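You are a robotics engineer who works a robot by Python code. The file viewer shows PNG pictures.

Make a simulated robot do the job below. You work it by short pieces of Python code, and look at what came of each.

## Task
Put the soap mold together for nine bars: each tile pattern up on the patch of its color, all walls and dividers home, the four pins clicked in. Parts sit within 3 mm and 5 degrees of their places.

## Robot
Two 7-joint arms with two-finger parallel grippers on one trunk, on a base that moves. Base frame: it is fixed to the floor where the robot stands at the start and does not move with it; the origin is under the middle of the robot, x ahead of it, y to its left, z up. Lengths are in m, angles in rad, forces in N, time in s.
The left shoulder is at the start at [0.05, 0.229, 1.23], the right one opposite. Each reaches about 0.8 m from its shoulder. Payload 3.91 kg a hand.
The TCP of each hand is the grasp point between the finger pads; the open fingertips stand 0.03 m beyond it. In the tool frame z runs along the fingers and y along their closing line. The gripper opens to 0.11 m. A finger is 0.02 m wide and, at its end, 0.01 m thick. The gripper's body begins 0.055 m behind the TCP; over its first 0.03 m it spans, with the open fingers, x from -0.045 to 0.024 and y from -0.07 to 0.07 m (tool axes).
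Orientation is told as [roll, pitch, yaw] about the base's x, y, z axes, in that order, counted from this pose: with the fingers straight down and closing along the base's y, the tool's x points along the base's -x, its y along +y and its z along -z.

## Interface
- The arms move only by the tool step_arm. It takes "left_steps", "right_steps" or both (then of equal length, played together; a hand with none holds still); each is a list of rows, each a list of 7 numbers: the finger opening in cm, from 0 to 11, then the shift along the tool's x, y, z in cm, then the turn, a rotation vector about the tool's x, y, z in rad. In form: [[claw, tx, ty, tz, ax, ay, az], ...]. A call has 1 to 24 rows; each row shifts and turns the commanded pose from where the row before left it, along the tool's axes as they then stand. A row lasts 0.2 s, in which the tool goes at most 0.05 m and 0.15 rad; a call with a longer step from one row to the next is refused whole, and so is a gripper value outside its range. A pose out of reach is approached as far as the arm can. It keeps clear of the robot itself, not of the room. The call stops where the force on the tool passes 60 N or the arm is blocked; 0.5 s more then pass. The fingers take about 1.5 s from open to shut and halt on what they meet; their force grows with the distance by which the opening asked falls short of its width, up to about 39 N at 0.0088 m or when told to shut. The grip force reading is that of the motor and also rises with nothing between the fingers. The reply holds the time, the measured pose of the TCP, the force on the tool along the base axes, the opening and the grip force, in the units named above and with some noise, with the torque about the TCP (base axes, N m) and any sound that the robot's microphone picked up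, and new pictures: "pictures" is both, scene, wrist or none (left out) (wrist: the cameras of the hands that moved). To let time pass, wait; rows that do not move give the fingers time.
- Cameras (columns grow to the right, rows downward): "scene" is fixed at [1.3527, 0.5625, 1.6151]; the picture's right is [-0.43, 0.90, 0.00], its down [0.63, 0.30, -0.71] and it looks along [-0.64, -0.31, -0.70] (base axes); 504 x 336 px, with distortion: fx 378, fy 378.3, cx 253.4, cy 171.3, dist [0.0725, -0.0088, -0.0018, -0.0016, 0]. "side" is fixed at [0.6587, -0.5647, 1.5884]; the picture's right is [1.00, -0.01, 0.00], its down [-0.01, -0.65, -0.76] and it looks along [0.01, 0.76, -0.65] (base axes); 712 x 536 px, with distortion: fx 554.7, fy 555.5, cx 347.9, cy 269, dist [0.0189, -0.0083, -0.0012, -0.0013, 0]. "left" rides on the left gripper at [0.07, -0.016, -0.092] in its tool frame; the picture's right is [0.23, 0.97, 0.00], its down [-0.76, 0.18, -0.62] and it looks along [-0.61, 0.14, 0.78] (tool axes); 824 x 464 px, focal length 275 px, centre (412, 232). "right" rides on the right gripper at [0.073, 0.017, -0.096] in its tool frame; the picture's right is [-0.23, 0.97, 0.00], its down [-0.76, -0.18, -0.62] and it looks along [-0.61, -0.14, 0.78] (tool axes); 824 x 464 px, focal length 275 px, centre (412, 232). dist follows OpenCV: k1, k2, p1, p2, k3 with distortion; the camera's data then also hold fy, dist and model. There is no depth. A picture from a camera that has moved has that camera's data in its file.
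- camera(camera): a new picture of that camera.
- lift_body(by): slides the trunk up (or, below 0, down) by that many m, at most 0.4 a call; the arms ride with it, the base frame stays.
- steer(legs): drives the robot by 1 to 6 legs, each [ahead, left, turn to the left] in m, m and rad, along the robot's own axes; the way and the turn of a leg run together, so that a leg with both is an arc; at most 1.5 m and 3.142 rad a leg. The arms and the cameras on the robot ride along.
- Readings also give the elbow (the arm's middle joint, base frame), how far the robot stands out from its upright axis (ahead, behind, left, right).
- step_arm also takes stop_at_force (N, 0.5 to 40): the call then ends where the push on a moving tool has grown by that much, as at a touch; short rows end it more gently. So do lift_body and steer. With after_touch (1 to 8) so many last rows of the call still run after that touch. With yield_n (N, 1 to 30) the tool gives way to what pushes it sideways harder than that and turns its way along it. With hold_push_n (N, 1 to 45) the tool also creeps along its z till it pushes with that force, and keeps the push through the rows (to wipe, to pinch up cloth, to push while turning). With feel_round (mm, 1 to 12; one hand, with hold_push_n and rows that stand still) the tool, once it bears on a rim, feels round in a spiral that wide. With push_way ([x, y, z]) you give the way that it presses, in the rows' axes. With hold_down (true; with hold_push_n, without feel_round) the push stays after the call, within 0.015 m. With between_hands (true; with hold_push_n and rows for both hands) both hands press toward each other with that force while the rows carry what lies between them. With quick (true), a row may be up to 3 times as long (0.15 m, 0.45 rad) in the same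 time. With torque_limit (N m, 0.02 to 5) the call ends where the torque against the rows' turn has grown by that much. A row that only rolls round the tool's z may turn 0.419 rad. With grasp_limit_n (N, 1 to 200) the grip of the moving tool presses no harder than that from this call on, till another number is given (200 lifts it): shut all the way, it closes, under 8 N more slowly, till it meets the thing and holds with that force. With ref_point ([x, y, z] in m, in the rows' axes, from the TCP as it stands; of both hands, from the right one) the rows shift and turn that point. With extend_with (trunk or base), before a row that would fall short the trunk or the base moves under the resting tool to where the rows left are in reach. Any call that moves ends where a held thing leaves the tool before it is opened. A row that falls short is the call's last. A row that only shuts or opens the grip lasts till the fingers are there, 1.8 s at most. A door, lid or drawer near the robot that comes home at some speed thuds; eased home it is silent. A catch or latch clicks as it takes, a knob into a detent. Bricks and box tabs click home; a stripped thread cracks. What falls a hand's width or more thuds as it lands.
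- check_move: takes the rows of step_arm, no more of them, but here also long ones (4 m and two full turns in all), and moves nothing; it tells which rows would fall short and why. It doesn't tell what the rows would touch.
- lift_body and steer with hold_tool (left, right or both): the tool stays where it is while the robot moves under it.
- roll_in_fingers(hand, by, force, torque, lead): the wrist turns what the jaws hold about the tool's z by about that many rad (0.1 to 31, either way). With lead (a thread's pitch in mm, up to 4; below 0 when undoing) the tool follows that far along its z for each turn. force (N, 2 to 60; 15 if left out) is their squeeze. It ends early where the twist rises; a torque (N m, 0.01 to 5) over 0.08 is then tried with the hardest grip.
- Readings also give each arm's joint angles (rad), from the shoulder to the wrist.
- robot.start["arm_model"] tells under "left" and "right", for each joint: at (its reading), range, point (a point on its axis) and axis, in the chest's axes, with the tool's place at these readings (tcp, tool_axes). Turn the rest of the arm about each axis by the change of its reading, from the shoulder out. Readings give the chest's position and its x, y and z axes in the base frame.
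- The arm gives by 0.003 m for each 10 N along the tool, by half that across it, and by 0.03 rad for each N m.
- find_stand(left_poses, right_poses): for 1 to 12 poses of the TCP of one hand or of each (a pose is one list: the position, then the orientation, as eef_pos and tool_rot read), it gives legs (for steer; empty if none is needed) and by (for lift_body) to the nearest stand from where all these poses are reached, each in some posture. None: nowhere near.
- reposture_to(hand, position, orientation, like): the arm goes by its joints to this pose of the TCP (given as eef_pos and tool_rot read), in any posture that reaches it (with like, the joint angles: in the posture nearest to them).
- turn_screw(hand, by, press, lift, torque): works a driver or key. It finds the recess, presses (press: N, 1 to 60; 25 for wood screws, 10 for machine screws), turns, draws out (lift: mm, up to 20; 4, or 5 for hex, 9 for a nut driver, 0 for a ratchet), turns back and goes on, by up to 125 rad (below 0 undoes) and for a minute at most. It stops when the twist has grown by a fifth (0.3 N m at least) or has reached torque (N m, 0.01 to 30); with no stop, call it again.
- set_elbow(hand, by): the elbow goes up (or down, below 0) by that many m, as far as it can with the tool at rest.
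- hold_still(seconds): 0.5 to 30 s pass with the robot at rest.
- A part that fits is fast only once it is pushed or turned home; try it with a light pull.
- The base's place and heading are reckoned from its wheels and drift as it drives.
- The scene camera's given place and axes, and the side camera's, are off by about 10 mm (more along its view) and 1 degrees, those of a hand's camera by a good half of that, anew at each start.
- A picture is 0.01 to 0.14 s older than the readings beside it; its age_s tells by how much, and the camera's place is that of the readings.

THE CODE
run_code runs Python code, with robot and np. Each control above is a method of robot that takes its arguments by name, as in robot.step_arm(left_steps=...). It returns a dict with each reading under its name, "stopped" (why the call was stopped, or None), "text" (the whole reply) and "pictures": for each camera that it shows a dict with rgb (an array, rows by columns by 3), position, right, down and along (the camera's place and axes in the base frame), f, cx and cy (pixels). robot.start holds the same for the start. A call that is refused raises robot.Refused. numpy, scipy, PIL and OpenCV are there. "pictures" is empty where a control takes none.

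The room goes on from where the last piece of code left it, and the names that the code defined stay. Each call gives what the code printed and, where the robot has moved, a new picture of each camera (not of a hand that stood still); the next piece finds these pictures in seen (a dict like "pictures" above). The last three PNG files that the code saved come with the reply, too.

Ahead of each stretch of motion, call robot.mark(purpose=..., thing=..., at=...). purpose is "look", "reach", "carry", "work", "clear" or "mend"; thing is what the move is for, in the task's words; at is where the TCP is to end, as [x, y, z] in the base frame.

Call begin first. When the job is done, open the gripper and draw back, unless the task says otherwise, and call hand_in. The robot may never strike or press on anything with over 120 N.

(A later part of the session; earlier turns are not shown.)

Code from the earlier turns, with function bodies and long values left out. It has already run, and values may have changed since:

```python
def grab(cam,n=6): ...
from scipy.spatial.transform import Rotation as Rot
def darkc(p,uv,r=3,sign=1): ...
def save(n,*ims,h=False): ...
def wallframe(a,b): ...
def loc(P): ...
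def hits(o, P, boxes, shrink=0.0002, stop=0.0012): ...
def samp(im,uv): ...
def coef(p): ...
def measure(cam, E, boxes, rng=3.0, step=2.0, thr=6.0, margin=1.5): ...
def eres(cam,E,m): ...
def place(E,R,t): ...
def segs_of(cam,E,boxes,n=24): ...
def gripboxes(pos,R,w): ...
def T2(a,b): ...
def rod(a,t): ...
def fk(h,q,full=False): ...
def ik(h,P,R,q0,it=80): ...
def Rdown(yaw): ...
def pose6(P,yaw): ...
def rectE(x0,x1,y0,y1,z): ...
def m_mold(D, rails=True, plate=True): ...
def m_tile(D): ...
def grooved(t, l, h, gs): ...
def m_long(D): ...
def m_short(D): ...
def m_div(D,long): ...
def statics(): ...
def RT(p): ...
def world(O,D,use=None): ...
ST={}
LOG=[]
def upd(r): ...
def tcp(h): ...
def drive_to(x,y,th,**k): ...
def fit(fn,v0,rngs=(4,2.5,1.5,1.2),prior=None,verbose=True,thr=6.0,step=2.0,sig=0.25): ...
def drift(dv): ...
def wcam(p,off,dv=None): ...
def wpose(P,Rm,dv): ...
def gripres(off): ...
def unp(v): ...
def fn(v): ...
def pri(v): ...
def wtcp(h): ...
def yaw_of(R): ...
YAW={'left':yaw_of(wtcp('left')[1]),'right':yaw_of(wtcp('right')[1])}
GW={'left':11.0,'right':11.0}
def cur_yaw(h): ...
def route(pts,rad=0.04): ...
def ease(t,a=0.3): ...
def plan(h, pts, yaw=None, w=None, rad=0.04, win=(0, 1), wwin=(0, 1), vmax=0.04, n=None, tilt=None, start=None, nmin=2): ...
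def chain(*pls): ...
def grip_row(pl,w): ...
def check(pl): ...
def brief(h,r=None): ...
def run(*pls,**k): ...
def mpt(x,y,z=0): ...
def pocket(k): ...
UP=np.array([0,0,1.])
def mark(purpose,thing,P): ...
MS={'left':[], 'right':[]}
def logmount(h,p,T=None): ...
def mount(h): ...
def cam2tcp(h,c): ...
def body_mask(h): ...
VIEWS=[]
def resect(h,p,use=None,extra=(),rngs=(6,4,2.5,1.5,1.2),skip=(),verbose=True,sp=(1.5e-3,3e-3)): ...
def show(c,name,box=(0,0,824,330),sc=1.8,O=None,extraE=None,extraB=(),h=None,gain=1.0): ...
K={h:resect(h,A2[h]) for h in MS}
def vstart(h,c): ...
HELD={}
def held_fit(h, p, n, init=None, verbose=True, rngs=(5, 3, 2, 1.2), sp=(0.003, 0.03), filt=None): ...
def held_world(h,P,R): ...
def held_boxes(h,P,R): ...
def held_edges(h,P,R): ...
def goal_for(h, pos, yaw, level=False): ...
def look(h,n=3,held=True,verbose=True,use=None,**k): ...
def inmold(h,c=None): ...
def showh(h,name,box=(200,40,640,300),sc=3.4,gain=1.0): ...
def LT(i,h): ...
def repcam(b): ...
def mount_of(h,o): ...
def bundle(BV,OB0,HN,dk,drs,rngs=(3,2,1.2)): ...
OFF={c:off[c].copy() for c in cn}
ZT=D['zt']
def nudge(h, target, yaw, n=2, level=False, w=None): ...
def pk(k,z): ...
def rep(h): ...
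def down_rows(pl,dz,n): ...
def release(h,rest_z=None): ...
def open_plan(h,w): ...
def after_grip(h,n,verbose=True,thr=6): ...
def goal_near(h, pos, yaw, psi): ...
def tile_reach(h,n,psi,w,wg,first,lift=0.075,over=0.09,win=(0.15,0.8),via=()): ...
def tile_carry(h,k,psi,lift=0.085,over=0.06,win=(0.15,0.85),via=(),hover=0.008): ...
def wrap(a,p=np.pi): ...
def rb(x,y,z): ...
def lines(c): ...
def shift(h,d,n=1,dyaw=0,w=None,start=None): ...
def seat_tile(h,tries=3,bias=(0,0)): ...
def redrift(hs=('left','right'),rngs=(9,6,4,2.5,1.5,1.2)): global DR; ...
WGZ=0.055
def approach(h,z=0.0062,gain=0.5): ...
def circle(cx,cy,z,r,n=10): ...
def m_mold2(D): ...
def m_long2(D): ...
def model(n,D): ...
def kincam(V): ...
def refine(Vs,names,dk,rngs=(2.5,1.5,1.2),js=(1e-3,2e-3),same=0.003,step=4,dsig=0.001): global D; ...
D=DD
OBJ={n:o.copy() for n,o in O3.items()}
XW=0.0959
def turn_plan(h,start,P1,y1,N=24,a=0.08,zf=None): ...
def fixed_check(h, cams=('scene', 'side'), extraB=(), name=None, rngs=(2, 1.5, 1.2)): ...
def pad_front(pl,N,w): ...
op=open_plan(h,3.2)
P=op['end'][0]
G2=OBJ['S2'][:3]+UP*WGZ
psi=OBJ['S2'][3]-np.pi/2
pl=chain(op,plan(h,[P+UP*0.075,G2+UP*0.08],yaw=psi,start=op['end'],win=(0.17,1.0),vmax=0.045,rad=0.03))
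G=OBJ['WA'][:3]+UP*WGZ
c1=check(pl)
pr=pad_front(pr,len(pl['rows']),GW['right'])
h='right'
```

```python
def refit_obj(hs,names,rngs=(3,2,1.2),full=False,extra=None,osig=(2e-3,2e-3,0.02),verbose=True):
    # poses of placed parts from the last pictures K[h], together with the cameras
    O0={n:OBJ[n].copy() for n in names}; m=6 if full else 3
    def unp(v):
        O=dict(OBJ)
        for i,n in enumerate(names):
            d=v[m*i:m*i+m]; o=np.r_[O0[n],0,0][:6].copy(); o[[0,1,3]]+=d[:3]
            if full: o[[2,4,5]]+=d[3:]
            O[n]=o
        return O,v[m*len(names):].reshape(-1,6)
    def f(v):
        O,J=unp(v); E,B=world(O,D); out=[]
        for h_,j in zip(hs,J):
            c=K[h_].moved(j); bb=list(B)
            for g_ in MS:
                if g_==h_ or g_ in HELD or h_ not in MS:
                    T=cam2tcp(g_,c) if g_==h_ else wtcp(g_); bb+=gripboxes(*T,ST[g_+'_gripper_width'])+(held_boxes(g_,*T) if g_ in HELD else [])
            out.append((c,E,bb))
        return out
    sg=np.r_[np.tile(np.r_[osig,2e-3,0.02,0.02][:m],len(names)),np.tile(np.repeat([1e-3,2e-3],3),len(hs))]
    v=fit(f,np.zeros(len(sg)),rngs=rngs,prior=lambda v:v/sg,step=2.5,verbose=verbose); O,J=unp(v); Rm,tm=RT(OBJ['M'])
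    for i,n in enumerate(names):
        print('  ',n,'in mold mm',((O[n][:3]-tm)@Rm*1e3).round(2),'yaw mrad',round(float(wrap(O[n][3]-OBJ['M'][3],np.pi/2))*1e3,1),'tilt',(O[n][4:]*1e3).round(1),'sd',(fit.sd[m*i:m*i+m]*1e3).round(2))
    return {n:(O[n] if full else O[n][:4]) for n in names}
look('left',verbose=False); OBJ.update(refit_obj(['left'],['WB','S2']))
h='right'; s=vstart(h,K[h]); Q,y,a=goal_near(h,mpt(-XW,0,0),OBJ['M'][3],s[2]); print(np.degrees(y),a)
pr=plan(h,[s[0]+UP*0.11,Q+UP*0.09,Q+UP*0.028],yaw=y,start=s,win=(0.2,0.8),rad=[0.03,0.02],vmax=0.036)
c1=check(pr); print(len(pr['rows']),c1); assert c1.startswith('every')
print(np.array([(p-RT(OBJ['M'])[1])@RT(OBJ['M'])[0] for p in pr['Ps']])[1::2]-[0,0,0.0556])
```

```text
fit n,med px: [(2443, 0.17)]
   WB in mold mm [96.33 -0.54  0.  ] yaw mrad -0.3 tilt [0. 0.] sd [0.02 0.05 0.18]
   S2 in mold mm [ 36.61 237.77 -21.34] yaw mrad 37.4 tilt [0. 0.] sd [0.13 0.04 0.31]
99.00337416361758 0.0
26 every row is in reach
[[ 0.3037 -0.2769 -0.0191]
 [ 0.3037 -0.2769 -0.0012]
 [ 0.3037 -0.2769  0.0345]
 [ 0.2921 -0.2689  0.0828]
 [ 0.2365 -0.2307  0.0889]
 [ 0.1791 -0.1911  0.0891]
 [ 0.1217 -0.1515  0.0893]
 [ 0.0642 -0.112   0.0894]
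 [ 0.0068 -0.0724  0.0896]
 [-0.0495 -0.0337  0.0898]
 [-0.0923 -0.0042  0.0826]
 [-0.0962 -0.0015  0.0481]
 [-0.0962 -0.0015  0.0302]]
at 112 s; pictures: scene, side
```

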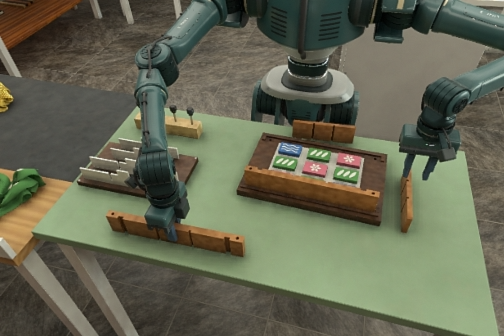

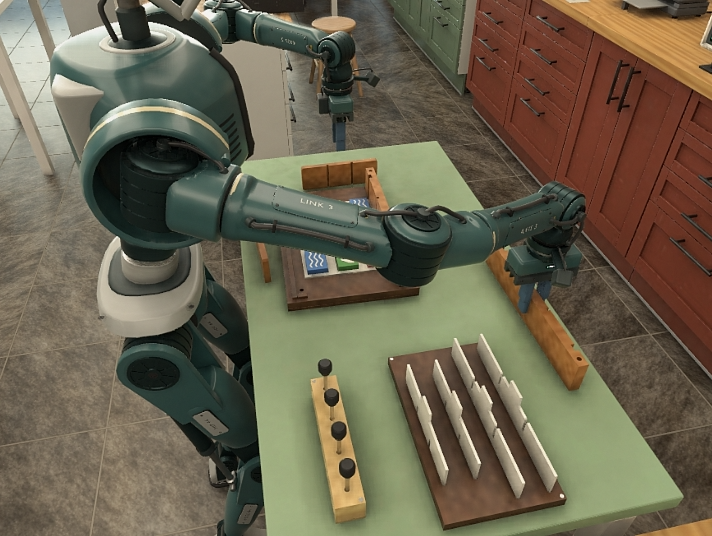

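```python
pr=plan(h,[s[0]+UP*0.11,Q+UP*0.09,Q+UP*0.028],yaw=y,start=s,win=(0.2,0.8),rad=[0.03,0.02],n=24)
mark('carry','long wall',Q)
r=run(pr); look(h,sp=(2e-4,3e-4,3e-5,2e-3,1e-3,2e-3)); rep(h); showh(h,'a.png',box=(0,0,824,330),sc=1.8);
```

```text
[right t=114.5] P=[0.9446 0.1618 1.0232] yaw=102.09 tilt=[ 0.0002 -0.001 ] F=[-0.3, 0.2, -0.6] T=[0.01, 0.01, 0.03] w=0.0078 g=0.0 chest z=1.2304
    q=[1.477, 0.459, -1.452, 1.126, 1.459, -1.604, -0.925] stopped=stopped in row 9 (right hand): the held thing left the tool; the commanded pose is now the measured one
    > right joints allow a turn about the tool's z of: [3.84, -2.094]
    > stopped in row 9 (right hand): the held thing left the tool; the commanded pose is now the measured one
    off target mm [ 406.831  -191.6926   57.9599] deg 3.09
  fit n,med px: [(110, 0.47)]
   held WA t mm [-1.54 -0.15 55.58] change mm/mrad [-0.1  0.  -0.   0.1  0.  -1.9] sd [0.08 0.3  0.03 2.   0.95 1.22]
  fit n,med px: [(719, 0.26)]
   right seen-read TCP mm [ 1.17 -1.11  2.2 ] rot mrad [-0.5 -1.2  1.1] cam off [-2.   1.   0.1 -0.2  0.  -0.6]
   part in mold mm [ 276.79 -254.33   88.16] yaw mrad 53.1 tilt [-1.1 -2. ]
at 115 s; pictures: scene, right, side, a.png
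```

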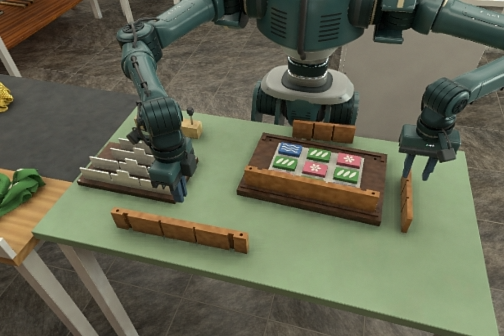

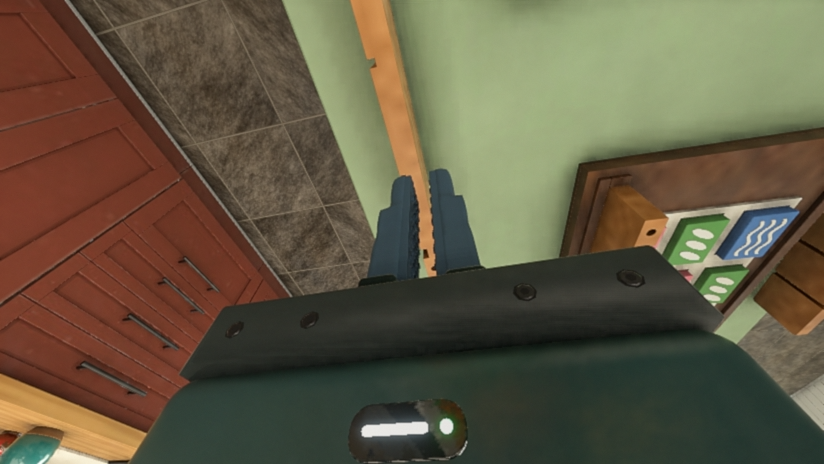

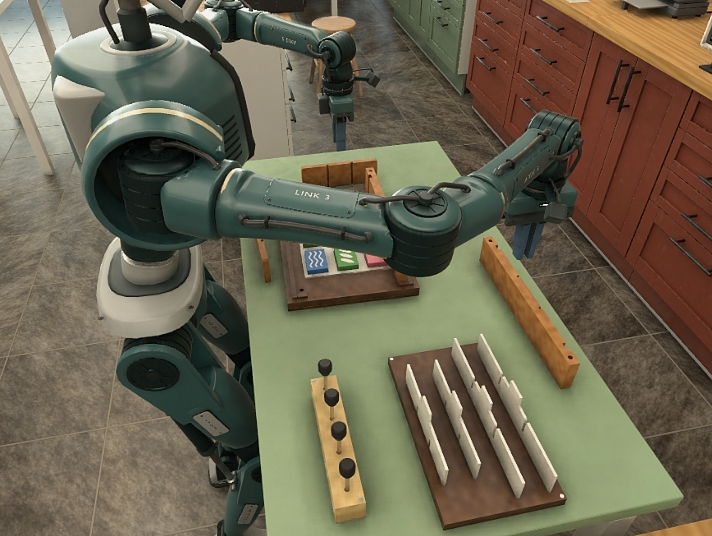

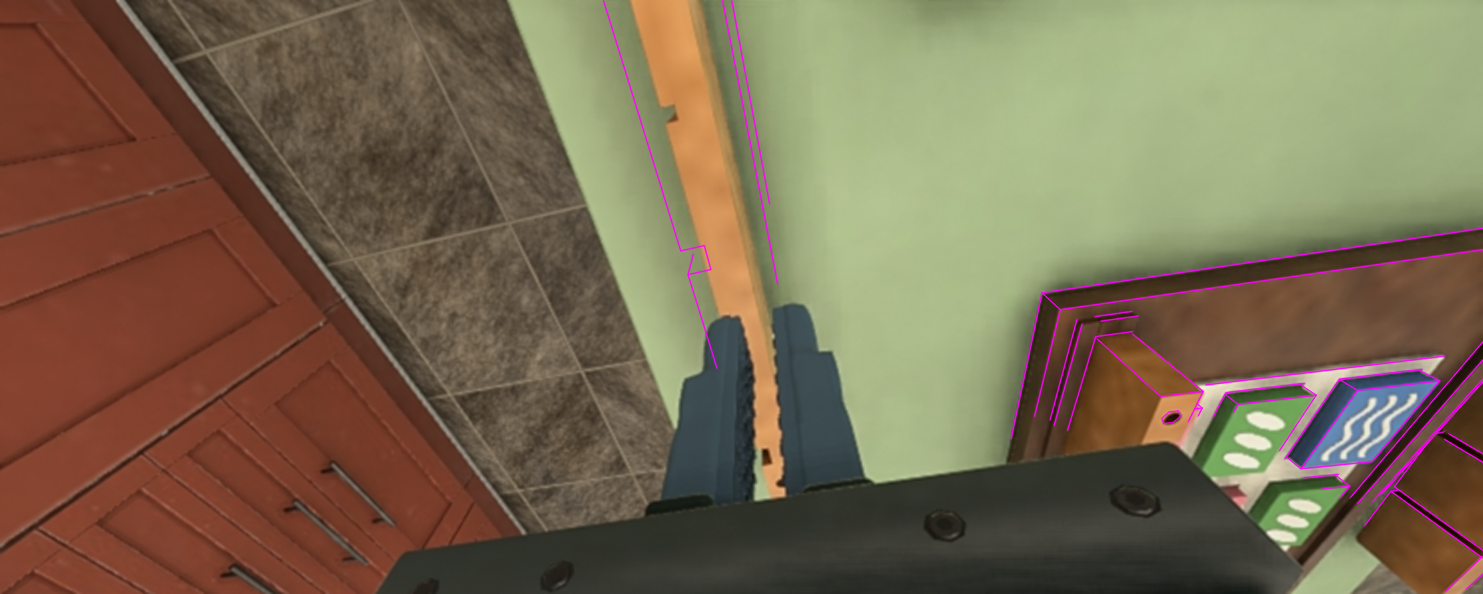

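```python
print(LOG[-1]['text']); print(np.array(pr['rows'])[:10])
HELD.pop('right'); VIEWS.pop(); GW['right']=0.8; YAW['right']=np.radians(102.1)
FX={c:grab(c,4) for c in('scene','side')}
for c in FX: K[c]=wcam(FX[c],OFF[c])
a=darkc(FX['side'],(573.5,353),r=3); b=darkc(FX['side'],(488,240),r=3)
a,b=K['side'].onz(a,ZT+D['wh']),K['side'].onz(b,ZT+D['wh']); c_,y_=wallframe(a,b); print(a,b,np.linalg.norm(a-b),np.degrees(y_))
OBJ['WA']=np.r_[c_[:2],ZT,y_]
K['right']=resect('right',K['right'].p,skip=('WA',))
OBJ.update(refit_obj(['right','scene','side'],['WA'],rngs=(5,3,2,1.2),osig=(5e-3,5e-3,0.03)))
showh('right','a.png',box=(250,0,600,300),sc=3); save('b.png',show(K['side'],None,(460,215,610,405),5),show(K['scene'],None,(100,195,260,265),5),h=True)
```

```text
t: 114.5
left_eef_pos: [0.6301, 0.6067, 0.9957]
left_tool_rot: [-0.009, -0.002, -2.94]
left_wrist_force: [-0.7, -1.0, -0.7]
left_torque: [-0.01, 0.0, 0.02]
left_gripper_width: 0.0317
left_grasp_force: 0.0
left_joint angles: [1.241, 1.306, -1.36, 2.121, -1.707, 1.529, 0.81]
left_elbow: [0.3717, 0.7628, 1.1998]
right_eef_pos: [0.9426, 0.1584, 1.0232]
right_tool_rot: [-0.001, 0.0, 1.783]
right_wrist_force: [-0.3, 0.2, -0.6]
right_torque: [0.01, 0.01, 0.03]
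right_gripper_width: 0.0078
right_grasp_force: 0.0
right_joint angles: [1.477, 0.459, -1.452, 1.126, 1.459, -1.604, -0.925]
right_elbow: [0.7283, -0.0574, 1.2051]
right joints allow a turn about the tool's z of: [3.84, -2.094]
trunk travel left (down, up): [-0.451, 0.052]
robot x, y, heading: [0.3302, 0.2201, 0.203]
stands out: [0.642, 0.295, 0.587, 0.415]
chest position: [0.3332, 0.219, 1.2304]
chest axes: [[0.9802, 0.1982, -0.0007], [-0.1982, 0.9802, 0.0003], [0.0007, -0.0001, 1.0]]
stopped in row 9 (right hand): the held thing left the tool; the commanded pose is now the measured one
[[ 0.8    -0.0002 -0.     -0.2623  0.      0.      0.    ]
 [ 0.8    -0.0005 -0.0001 -0.787   0.      0.      0.    ]
 [ 0.8    -0.0008 -0.0002 -1.3117  0.      0.      0.    ]
 [ 0.8    -0.0011 -0.0003 -1.8364  0.      0.      0.    ]
 [ 0.8    -0.0014 -0.0003 -2.3611  0.      0.      0.    ]
 [ 0.8    -0.202   0.2589 -2.8322  0.      0.      0.    ]
 [ 0.8    -1.7703  2.2901 -1.5438 -0.      0.      0.    ]
 [ 0.8    -2.3013  2.9788 -0.0829 -0.      0.      0.0018]
 [ 0.8    -2.3041  2.9938 -0.0096 -0.      0.0001  0.0052]
 [ 0.8    -2.2885  3.0058 -0.0097 -0.      0.0001  0.0068]]
[0.9945 0.0004 0.9197] [0.9306 0.299  0.9197] 0.30529782441521663 12.088169140435685
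  fit n,med px: [(719, 0.26)]
   right seen-read TCP mm [ 1.17 -1.11  2.2 ] rot mrad [-0.5 -1.2  1.1] cam off [-2.   1.   0.1 -0.2  0.  -0.6]
  fit n,med px: [(1135, 0.24), (1380, 0.16), (1579, 0.14)]
   WA in mold mm [ 292.14 -269.39  -21.34] yaw mrad 51.8 tilt [0. 0.] sd [0.05 0.08 0.28]
at 115 s; pictures: a.png, b.png
```

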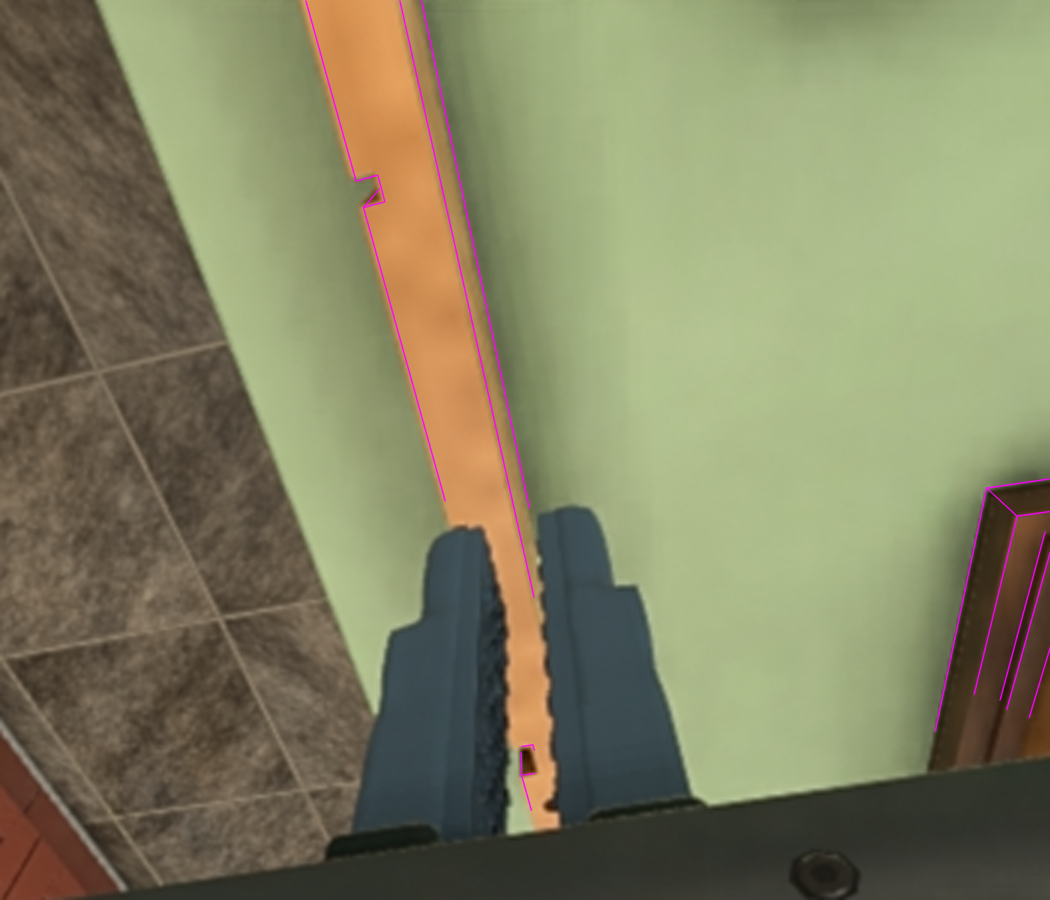

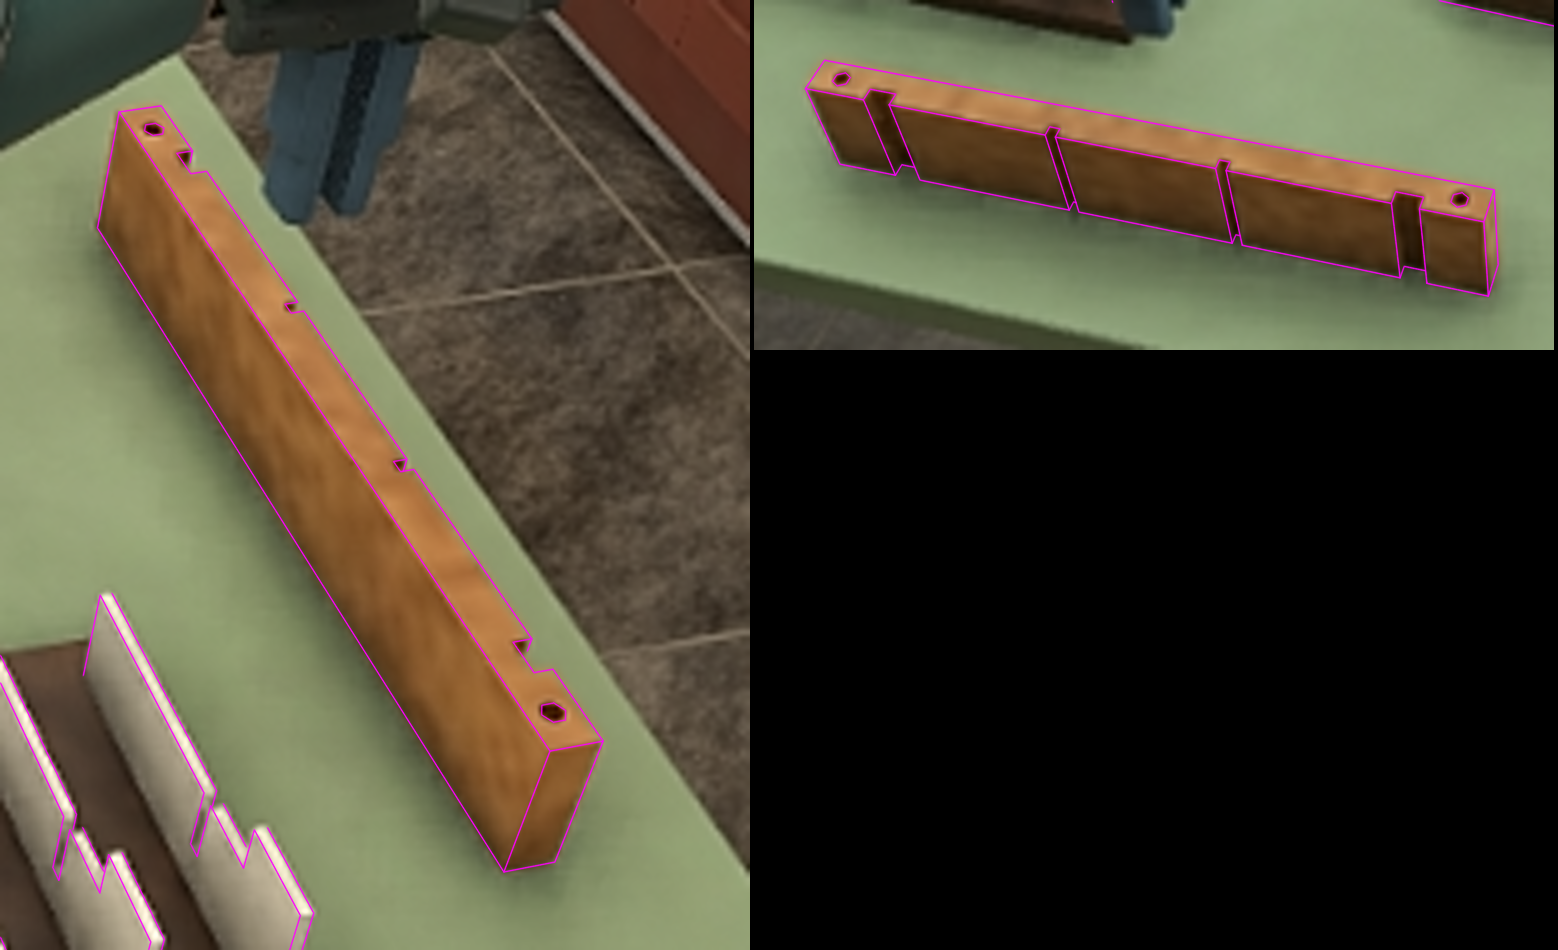

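```python
h='right'; G=OBJ['WA'][:3]+UP*0.051
mark('mend','long wall',G)
pr=plan(h,[G+UP*0.065,G],yaw=OBJ['WA'][3]+np.pi/2,w=3.8,start=vstart(h,K[h]),n=8,win=(0,0.5),wwin=(0,0.35),rad=0.02); pr=chain(pr,grip_row(pr,0.0))
print([round(r_[0],2) for r_ in pr['rows']],(pr['Ps'][:,2]-0.03-0.9197).round(3))
r=run(pr); after_grip(h,'WA')
s=vstart(h,K[h]); Q,y,a=goal_near(h,mpt(-XW,0,0),OBJ['M'][3],s[2])
mark('carry','long wall',Q)
r=run(plan(h,[s[0]+UP*0.025],start=s,n=4))
look(h,sp=(1e-3,1e-3,2e-3,0.01,2e-3,2e-3)); showh(h,'a.png',box=(250,0,600,300),sc=2.5);
```

```text
[0.8, 2.08, 3.8, 3.8, 3.8, 3.8, 3.8, 3.8, 0.0] [ 0.076  0.072  0.06   0.041  0.02  -0.001 -0.021 -0.034 -0.038 -0.038]
[right t=117.2] P=[0.9613 0.151  0.9089] yaw=102.09 tilt=[-0.0003 -0.0031] F=[0.0, -0.6, 1.1] T=[-0.03, 0.0, -0.01] w=0.0176 g=38.9 chest z=1.2349
    q=[1.297, 0.38, -1.494, 0.902, 1.384, -1.393, -1.054] stopped=None
    > right joints allow a turn about the tool's z of: [4.014, -1.92]
    off target mm [-1.8454  1.2266 -2.4167] deg 0.12
  fit n,med px: [(380, 0.26)]
   gripped WA in tool mm [ 0.53 -0.26 49.82] rot [    2.7    -1.4 -1573.1] moved [ 0.1 -1.3  0.6] seen-read [ 1.5 -1.9  1.2]
[right t=118.3] P=[0.9614 0.1508 0.9343] yaw=101.98 tilt=[-0.0025 -0.0026] F=[0.8, 0.1, -2.7] T=[-0.01, -0.02, -0.02] w=0.0176 g=39.3 chest z=1.2348
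    q=[1.332, 0.401, -1.477, 0.944, 1.389, -1.442, -1.038] stopped=None
    > right joints allow a turn about the tool's z of: [4.014, -1.92]
    off target mm [-1.4333  1.7247 -0.8334] deg -0.17
  fit n,med px: [(280, 0.09)]
   held WA t mm [ 1.36 -0.   48.8 ] change mm/mrad [-0.3 -0.8  1.  -5.9  0.4  2.6] sd [0.05 0.28 0.45 4.22 1.47 0.96]
  fit n,med px: [(227, 0.18)]
   right seen-read TCP mm [ 3.63 -3.67  4.76] rot mrad [-8.5 -3.6 -1.2] cam off [-3.4  1.  -3.9  8.9 -6.  -2.8]
at 118 s; pictures: scene, right, side, a.png
```

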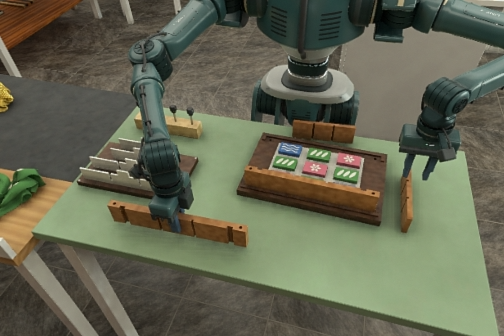

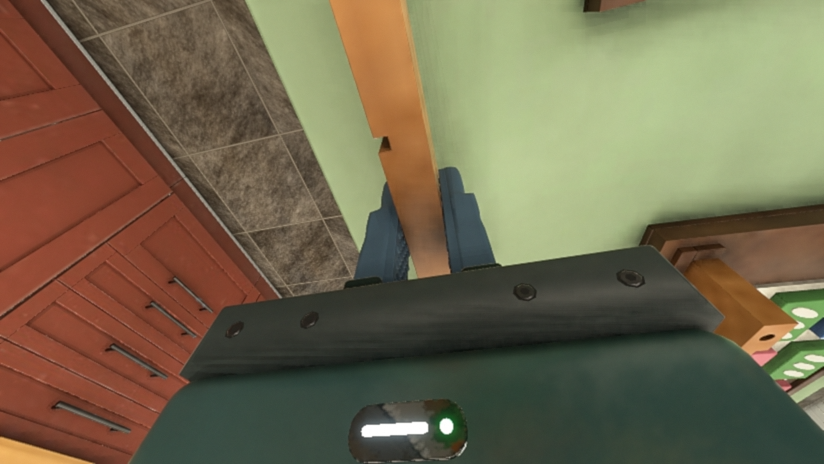

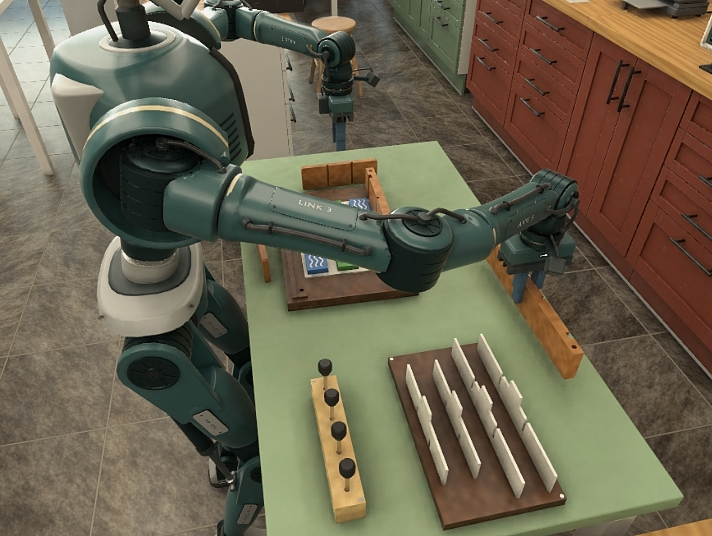

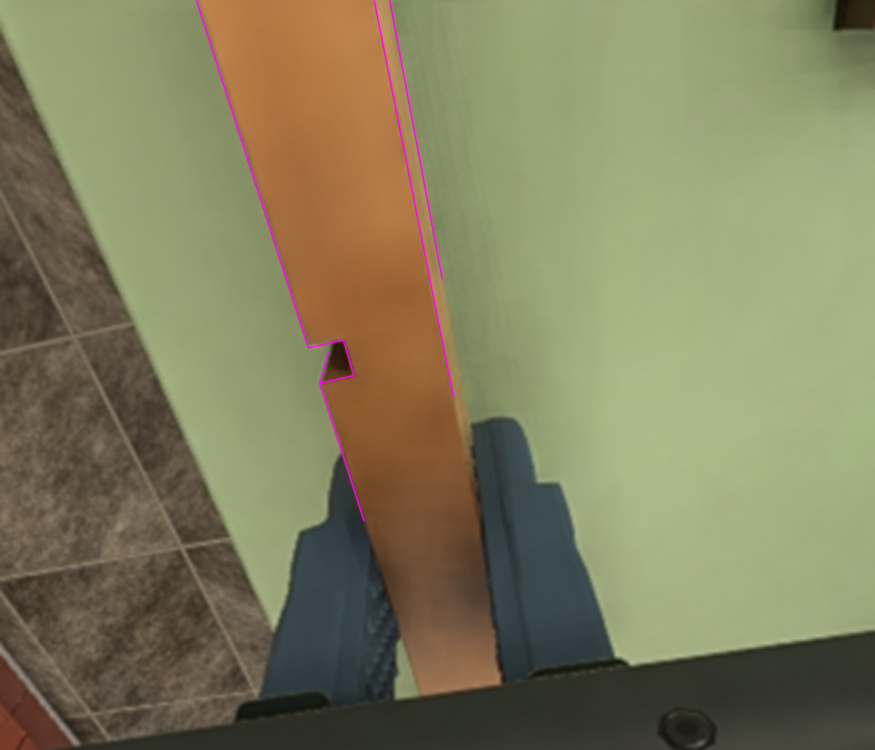

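```python
def blend(h,A,B,k=0.5):
    HELD[h]=(A[0],A[1]@Rot.from_rotvec(k*Rot.from_matrix(A[1].T@B[1]).as_rotvec()).as_matrix(),(1-k)*A[2]+k*B[2])
blend(h,VIEWS[-2]['held'],HELD[h],0.5); VIEWS.pop()
P,R=wtcp(h); s=(P+[0.001,-0.0012,0.0005],R,cur_yaw(h),GW[h]); Q,y,a=goal_near(h,mpt(-XW,0,0),OBJ['M'][3],s[2])
pr=plan(h,[s[0]+UP*0.08,Q+UP*0.085,Q+UP*0.028],yaw=y,start=s,win=(0.2,0.8),rad=[0.035,0.02],n=24)
r=run(pr)
if not r['stopped']:
    look(h,sp=(2e-4,3e-4,3e-5,2e-3,1e-3,2e-3)); rep(h); showh(h,'a.png',box=(0,0,824,330),sc=1.8)
```

```text
[right t=123.4] P=[0.5367 0.3582 0.9609] yaw=98.77 tilt=[0.0074 0.0042] F=[-0.4, -0.4, -1.6] T=[-0.01, 0.04, 0.02] w=0.0176 g=39.0 chest z=1.2288
    q=[1.304, -0.08, -1.667, 1.96, 1.295, -1.597, 0.522] stopped=None
    > right joints allow a turn about the tool's z of: [0.873, -3.491]
    off target mm [-0.7933  2.2021  1.9329] deg -0.3
  fit n,med px: [(280, 0.1)]
   held WA t mm [ 1.06  0.02 49.3 ] change mm/mrad [-0.2 -0.1  0.  -0.8  2.8  1.2] sd [0.02 0.11 0.03 1.51 0.38 0.41]
  fit n,med px: [(1699, 0.19)]
   right seen-read TCP mm [ 0.3  -0.34 -0.63] rot mrad [-1.8  0.7  0.1] cam off [0.8 1.6 1.2 0.1 1.7 2.1]
   part in mold mm [-96.45   2.12  29.3 ] yaw mrad -3.9 tilt [5.3 7.8]
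at 123 s; pictures: scene, right, side, a.png
```

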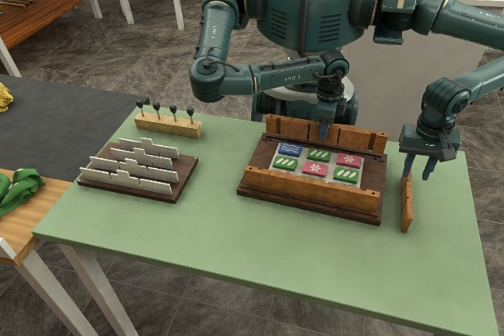

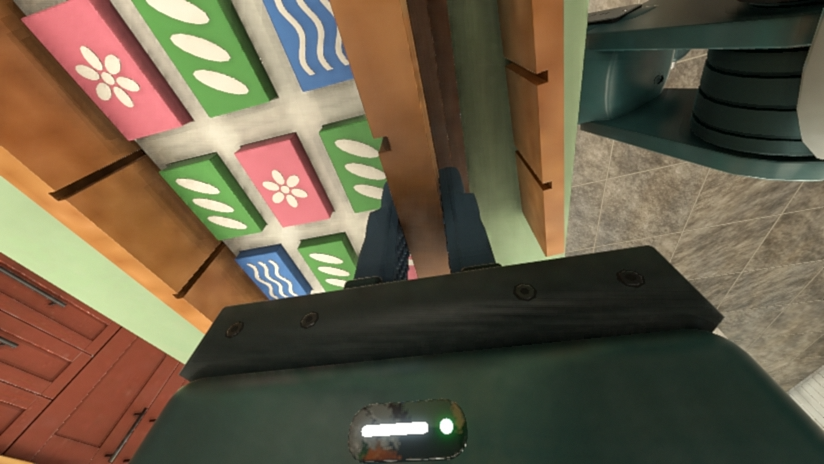

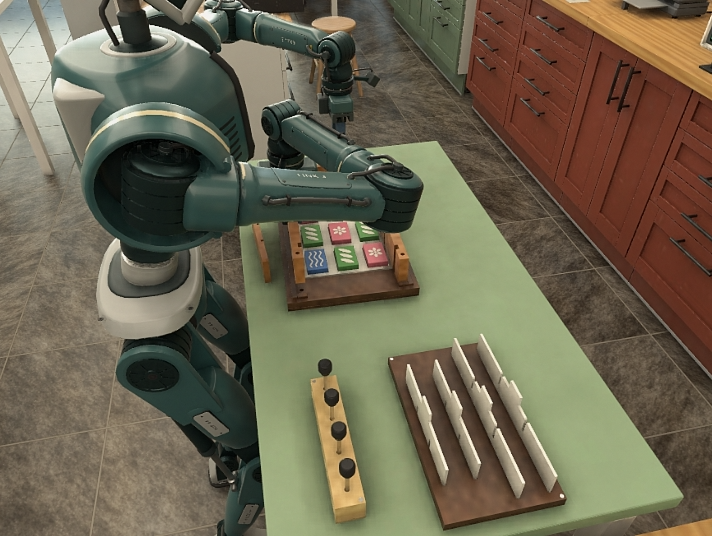

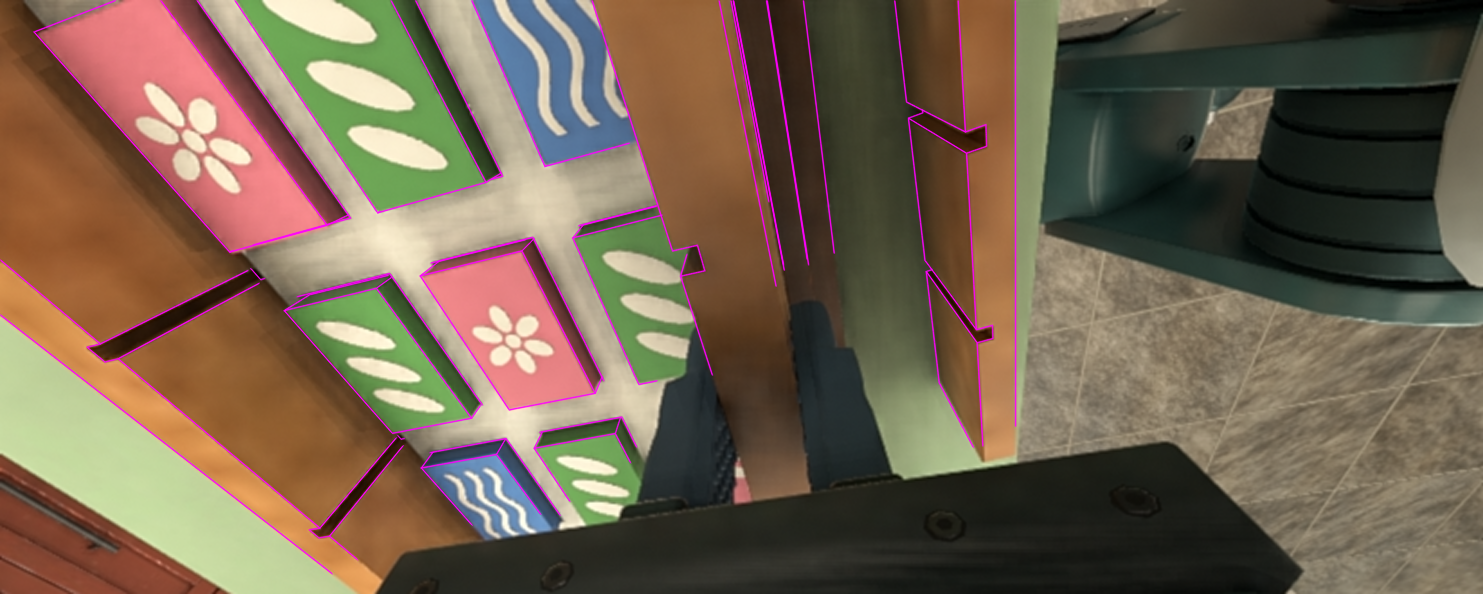

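```python
t,y,tl=inmold(h)
r=run(nudge(h,[-XW-0.0001,0.0001,0.009],0.3*y,n=5,level=0.5))
look(h,sp=(1e-5,1e-4),verbose=False); rep(h); v=fixed_check(h,name='b.png')
```

```text
[right t=124.9] P=[0.5366 0.3561 0.9391] yaw=99.34 tilt=[0.0039 0.0006] F=[-0.4, 0.1, -1.8] T=[0.01, 0.0, 0.0] w=0.0176 g=38.9 chest z=1.2288
    q=[1.276, -0.07, -1.712, 1.95, 1.253, -1.566, 0.506] stopped=None
    > right joints allow a turn about the tool's z of: [2.618, -3.491]
    off target mm [-0.9516  0.0658 -0.8615] deg 0.12
   part in mold mm [-96.48  -0.22   9.69] yaw mrad 4.0 tilt [3.3 7.7]
  fit n,med px: [(235, 0.14), (118, 0.21)]
   fixed cams differ by mm/mrad [ 0.21 -0.05  0.4   4.   -4.5  -0.82] sd [0.14 0.1  0.13 1.07 1.83 1.04]
at 125 s; pictures: scene, right, side, b.png
```

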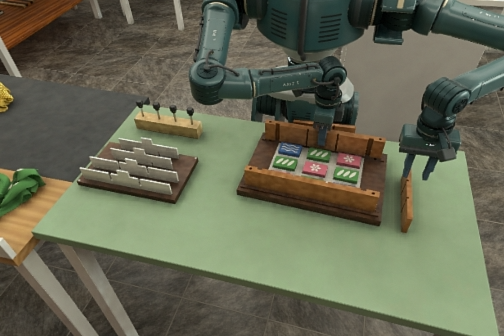

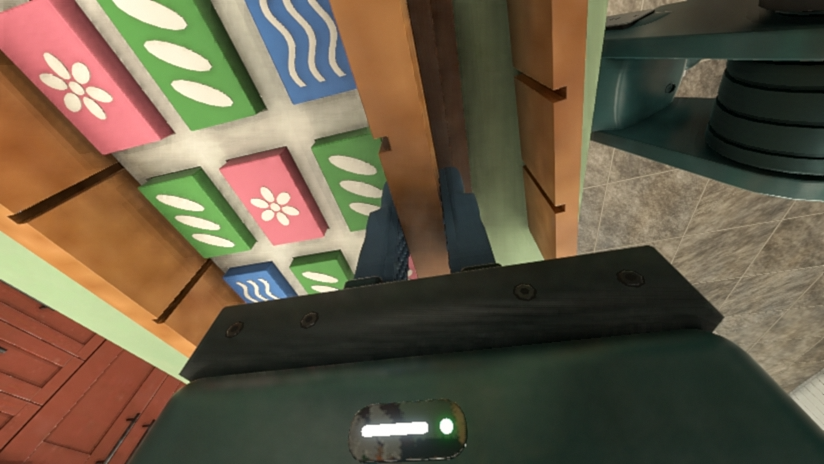

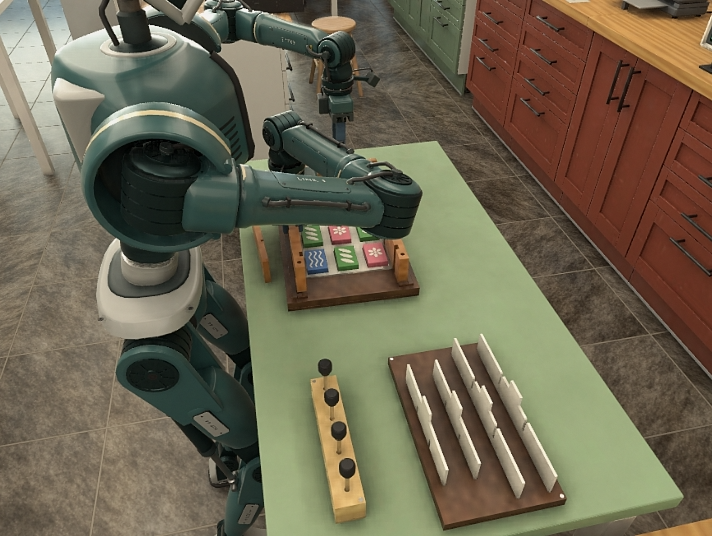

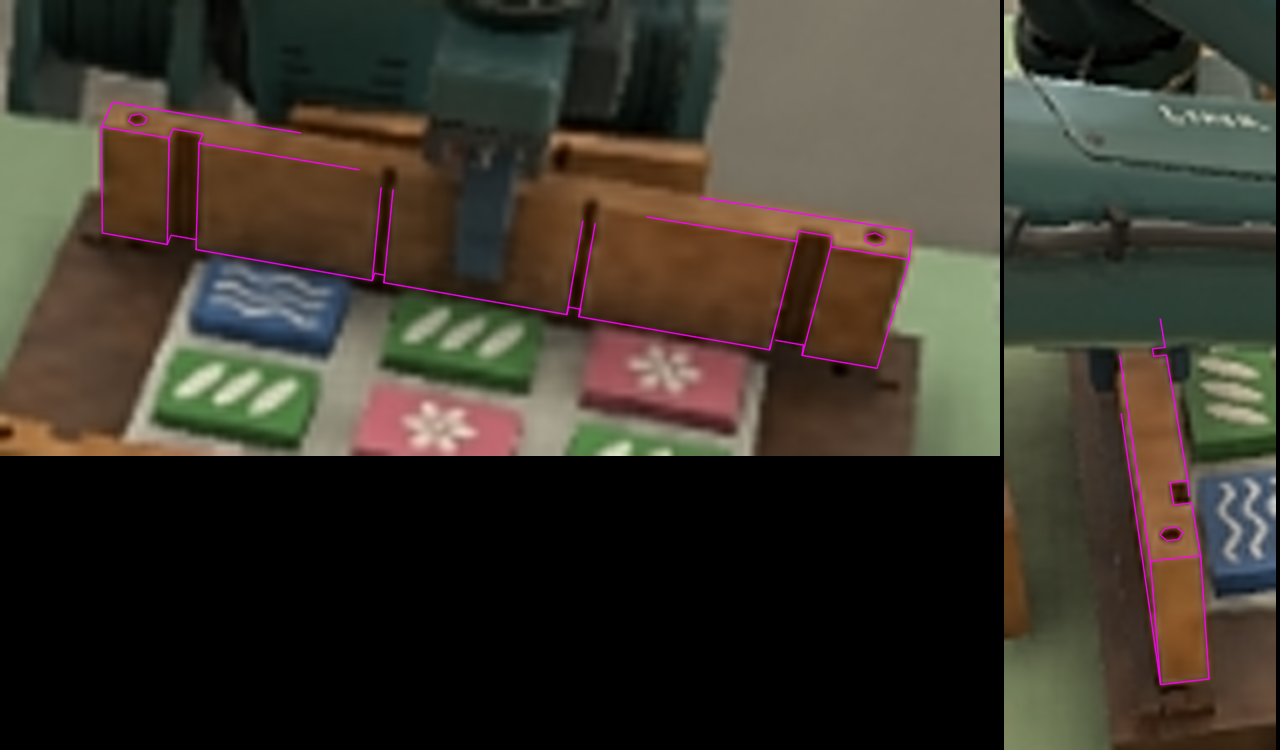

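```python
pl=shift(h,[0.0005,0.0001,-0.0015],n=1,dyaw=-0.0035); pl=chain(pl,down_rows(pl,0.0105,5))
r=run(pl,stop_at_force=5)
look(h,sp=(1e-5,1e-4),verbose=False); rep(h); v=fixed_check(h)
```

```text
[right t=126.3] P=[0.5373 0.3554 0.937 ] yaw=98.83 tilt=[-0.0002  0.001 ] F=[0.9, 0.0, -3.0] T=[-0.01, -0.01, -0.01] w=0.0176 g=39.1 chest z=1.2288
    q=[1.271, -0.073, -1.717, 1.943, 1.248, -1.567, 0.511] stopped=stopped in row 4 (right hand): the force on the tool changed by as much as was asked; the commanded pose now lies on the row's line, as far along as the tool got
    > right joints allow a turn about the tool's z of: [2.618, -3.491]
    > stopped in row 4 (right hand): the force on the tool changed by as much as was asked; the commanded pose now lies on the row's line, as far along as the tool got
    off target mm [-0.4743 -0.4188  8.3539] deg -0.2
   part in mold mm [-96.6   -0.38   6.43] yaw mrad -3.5 tilt [-1.7  7.3]
  fit n,med px: [(226, 0.14), (117, 0.23)]
   fixed cams differ by mm/mrad [ 0.35 -0.07  0.22  3.36 -8.85 -3.03] sd [0.16 0.1  0.14 1.11 1.79 1.16]
at 126 s; pictures: scene, right, side
```

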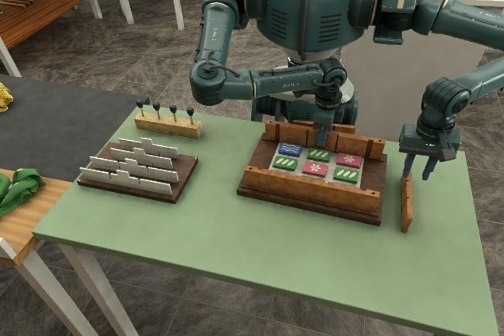

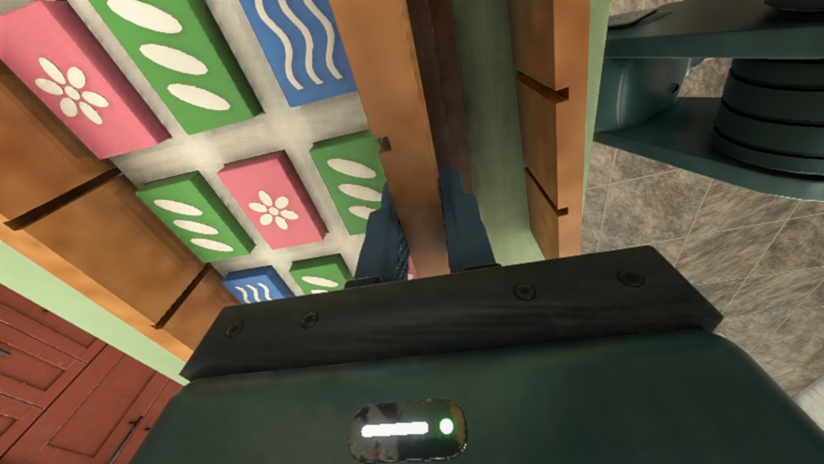

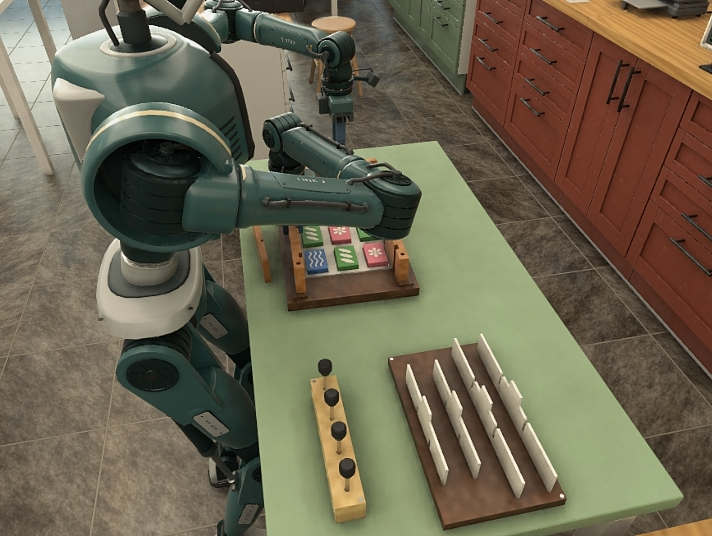

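```python
pl=shift(h,[0.0009,0.0003,0],n=1,dyaw=0.002); pl=chain(pl,down_rows(pl,0.0085,4))
r=run(pl,stop_at_force=5)
look(h,sp=(1e-5,1e-4),verbose=False); rep(h); v=fixed_check(h)
```

```text
[right t=127.7] P=[0.5394 0.3558 0.9349] yaw=98.83 tilt=[-0.0002  0.001 ] F=[0.4, 0.6, -3.2] T=[0.02, -0.03, 0.04] w=0.0176 g=39.3 chest z=1.2287
    q=[1.269, -0.072, -1.721, 1.937, 1.244, -1.562, 0.504] stopped=stopped in row 5 (right hand): the force on the tool changed by as much as was asked; the commanded pose now lies on the row's line, as far along as the tool got
    > right joints allow a turn about the tool's z of: [2.618, -3.491]
    > stopped in row 5 (right hand): the force on the tool changed by as much as was asked; the commanded pose now lies on the row's line, as far along as the tool got
    off target mm [ 1.4252 -0.3421  6.0197] deg -0.08
   part in mold mm [-94.97  -0.14   4.44] yaw mrad -3.5 tilt [-1.7  7.7]
  fit n,med px: [(195, 0.14), (122, 0.26)]
   fixed cams differ by mm/mrad [  0.91  -0.12   0.6    4.73 -10.22  -5.22] sd [0.14 0.1  0.14 1.06 1.79 1.05]
at 128 s; pictures: scene, side
```

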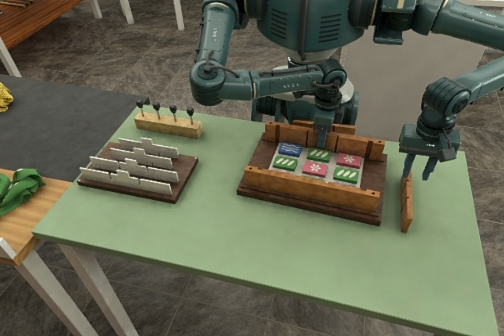

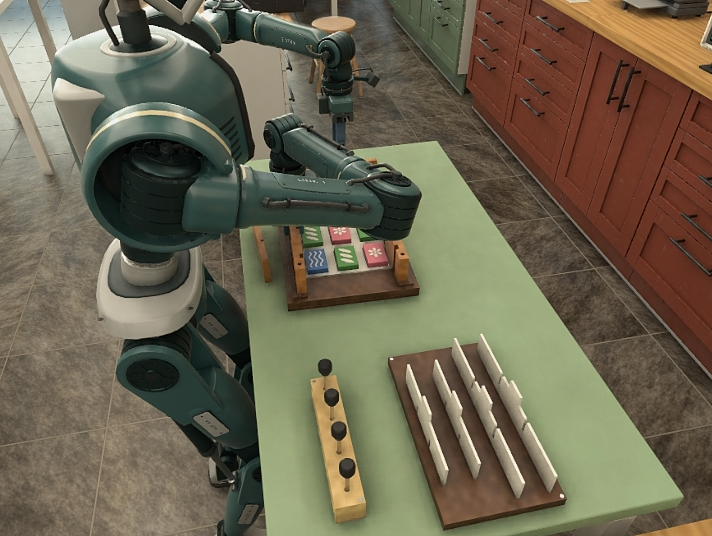

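```python
pl=shift(h,[-0.0014,0.0,-0.0005],n=2,dyaw=0.002); pl=chain(pl,down_rows(pl,0.0055,3))
r=run(pl,stop_at_force=6)
look(h,sp=(1e-5,1e-4),verbose=False); rep(h); v=fixed_check(h)
```

```text
[right t=129.7] P=[0.5387 0.3551 0.9315] yaw=99.06 tilt=[ 0.0006 -0.004 ] F=[1.0, -0.5, -2.6] T=[0.03, 0.0, -0.04] w=0.0176 g=39.5 chest z=1.2288
    q=[1.262, -0.073, -1.731, 1.937, 1.232, -1.559, 0.506] stopped=stopped in row 5 (right hand): the force on the tool changed by as much as was asked; the commanded pose now lies on the row's line, as far along as the tool got
    > right joints allow a turn about the tool's z of: [2.793, -3.491]
    > stopped in row 5 (right hand): the force on the tool changed by as much as was asked; the commanded pose now lies on the row's line, as far along as the tool got
    off target mm [ 1.3411 -0.8828  2.1116] deg 0.14
   part in mold mm [-96.1   -0.17   0.52] yaw mrad 0.5 tilt [-0.7  2.9]
  fit n,med px: [(187, 0.17), (117, 0.21)]
   fixed cams differ by mm/mrad [  0.64  -0.11   0.32   3.52 -11.07  -5.3 ] sd [0.14 0.1  0.14 1.15 1.82 1.03]
at 130 s; pictures: scene, right, side
```

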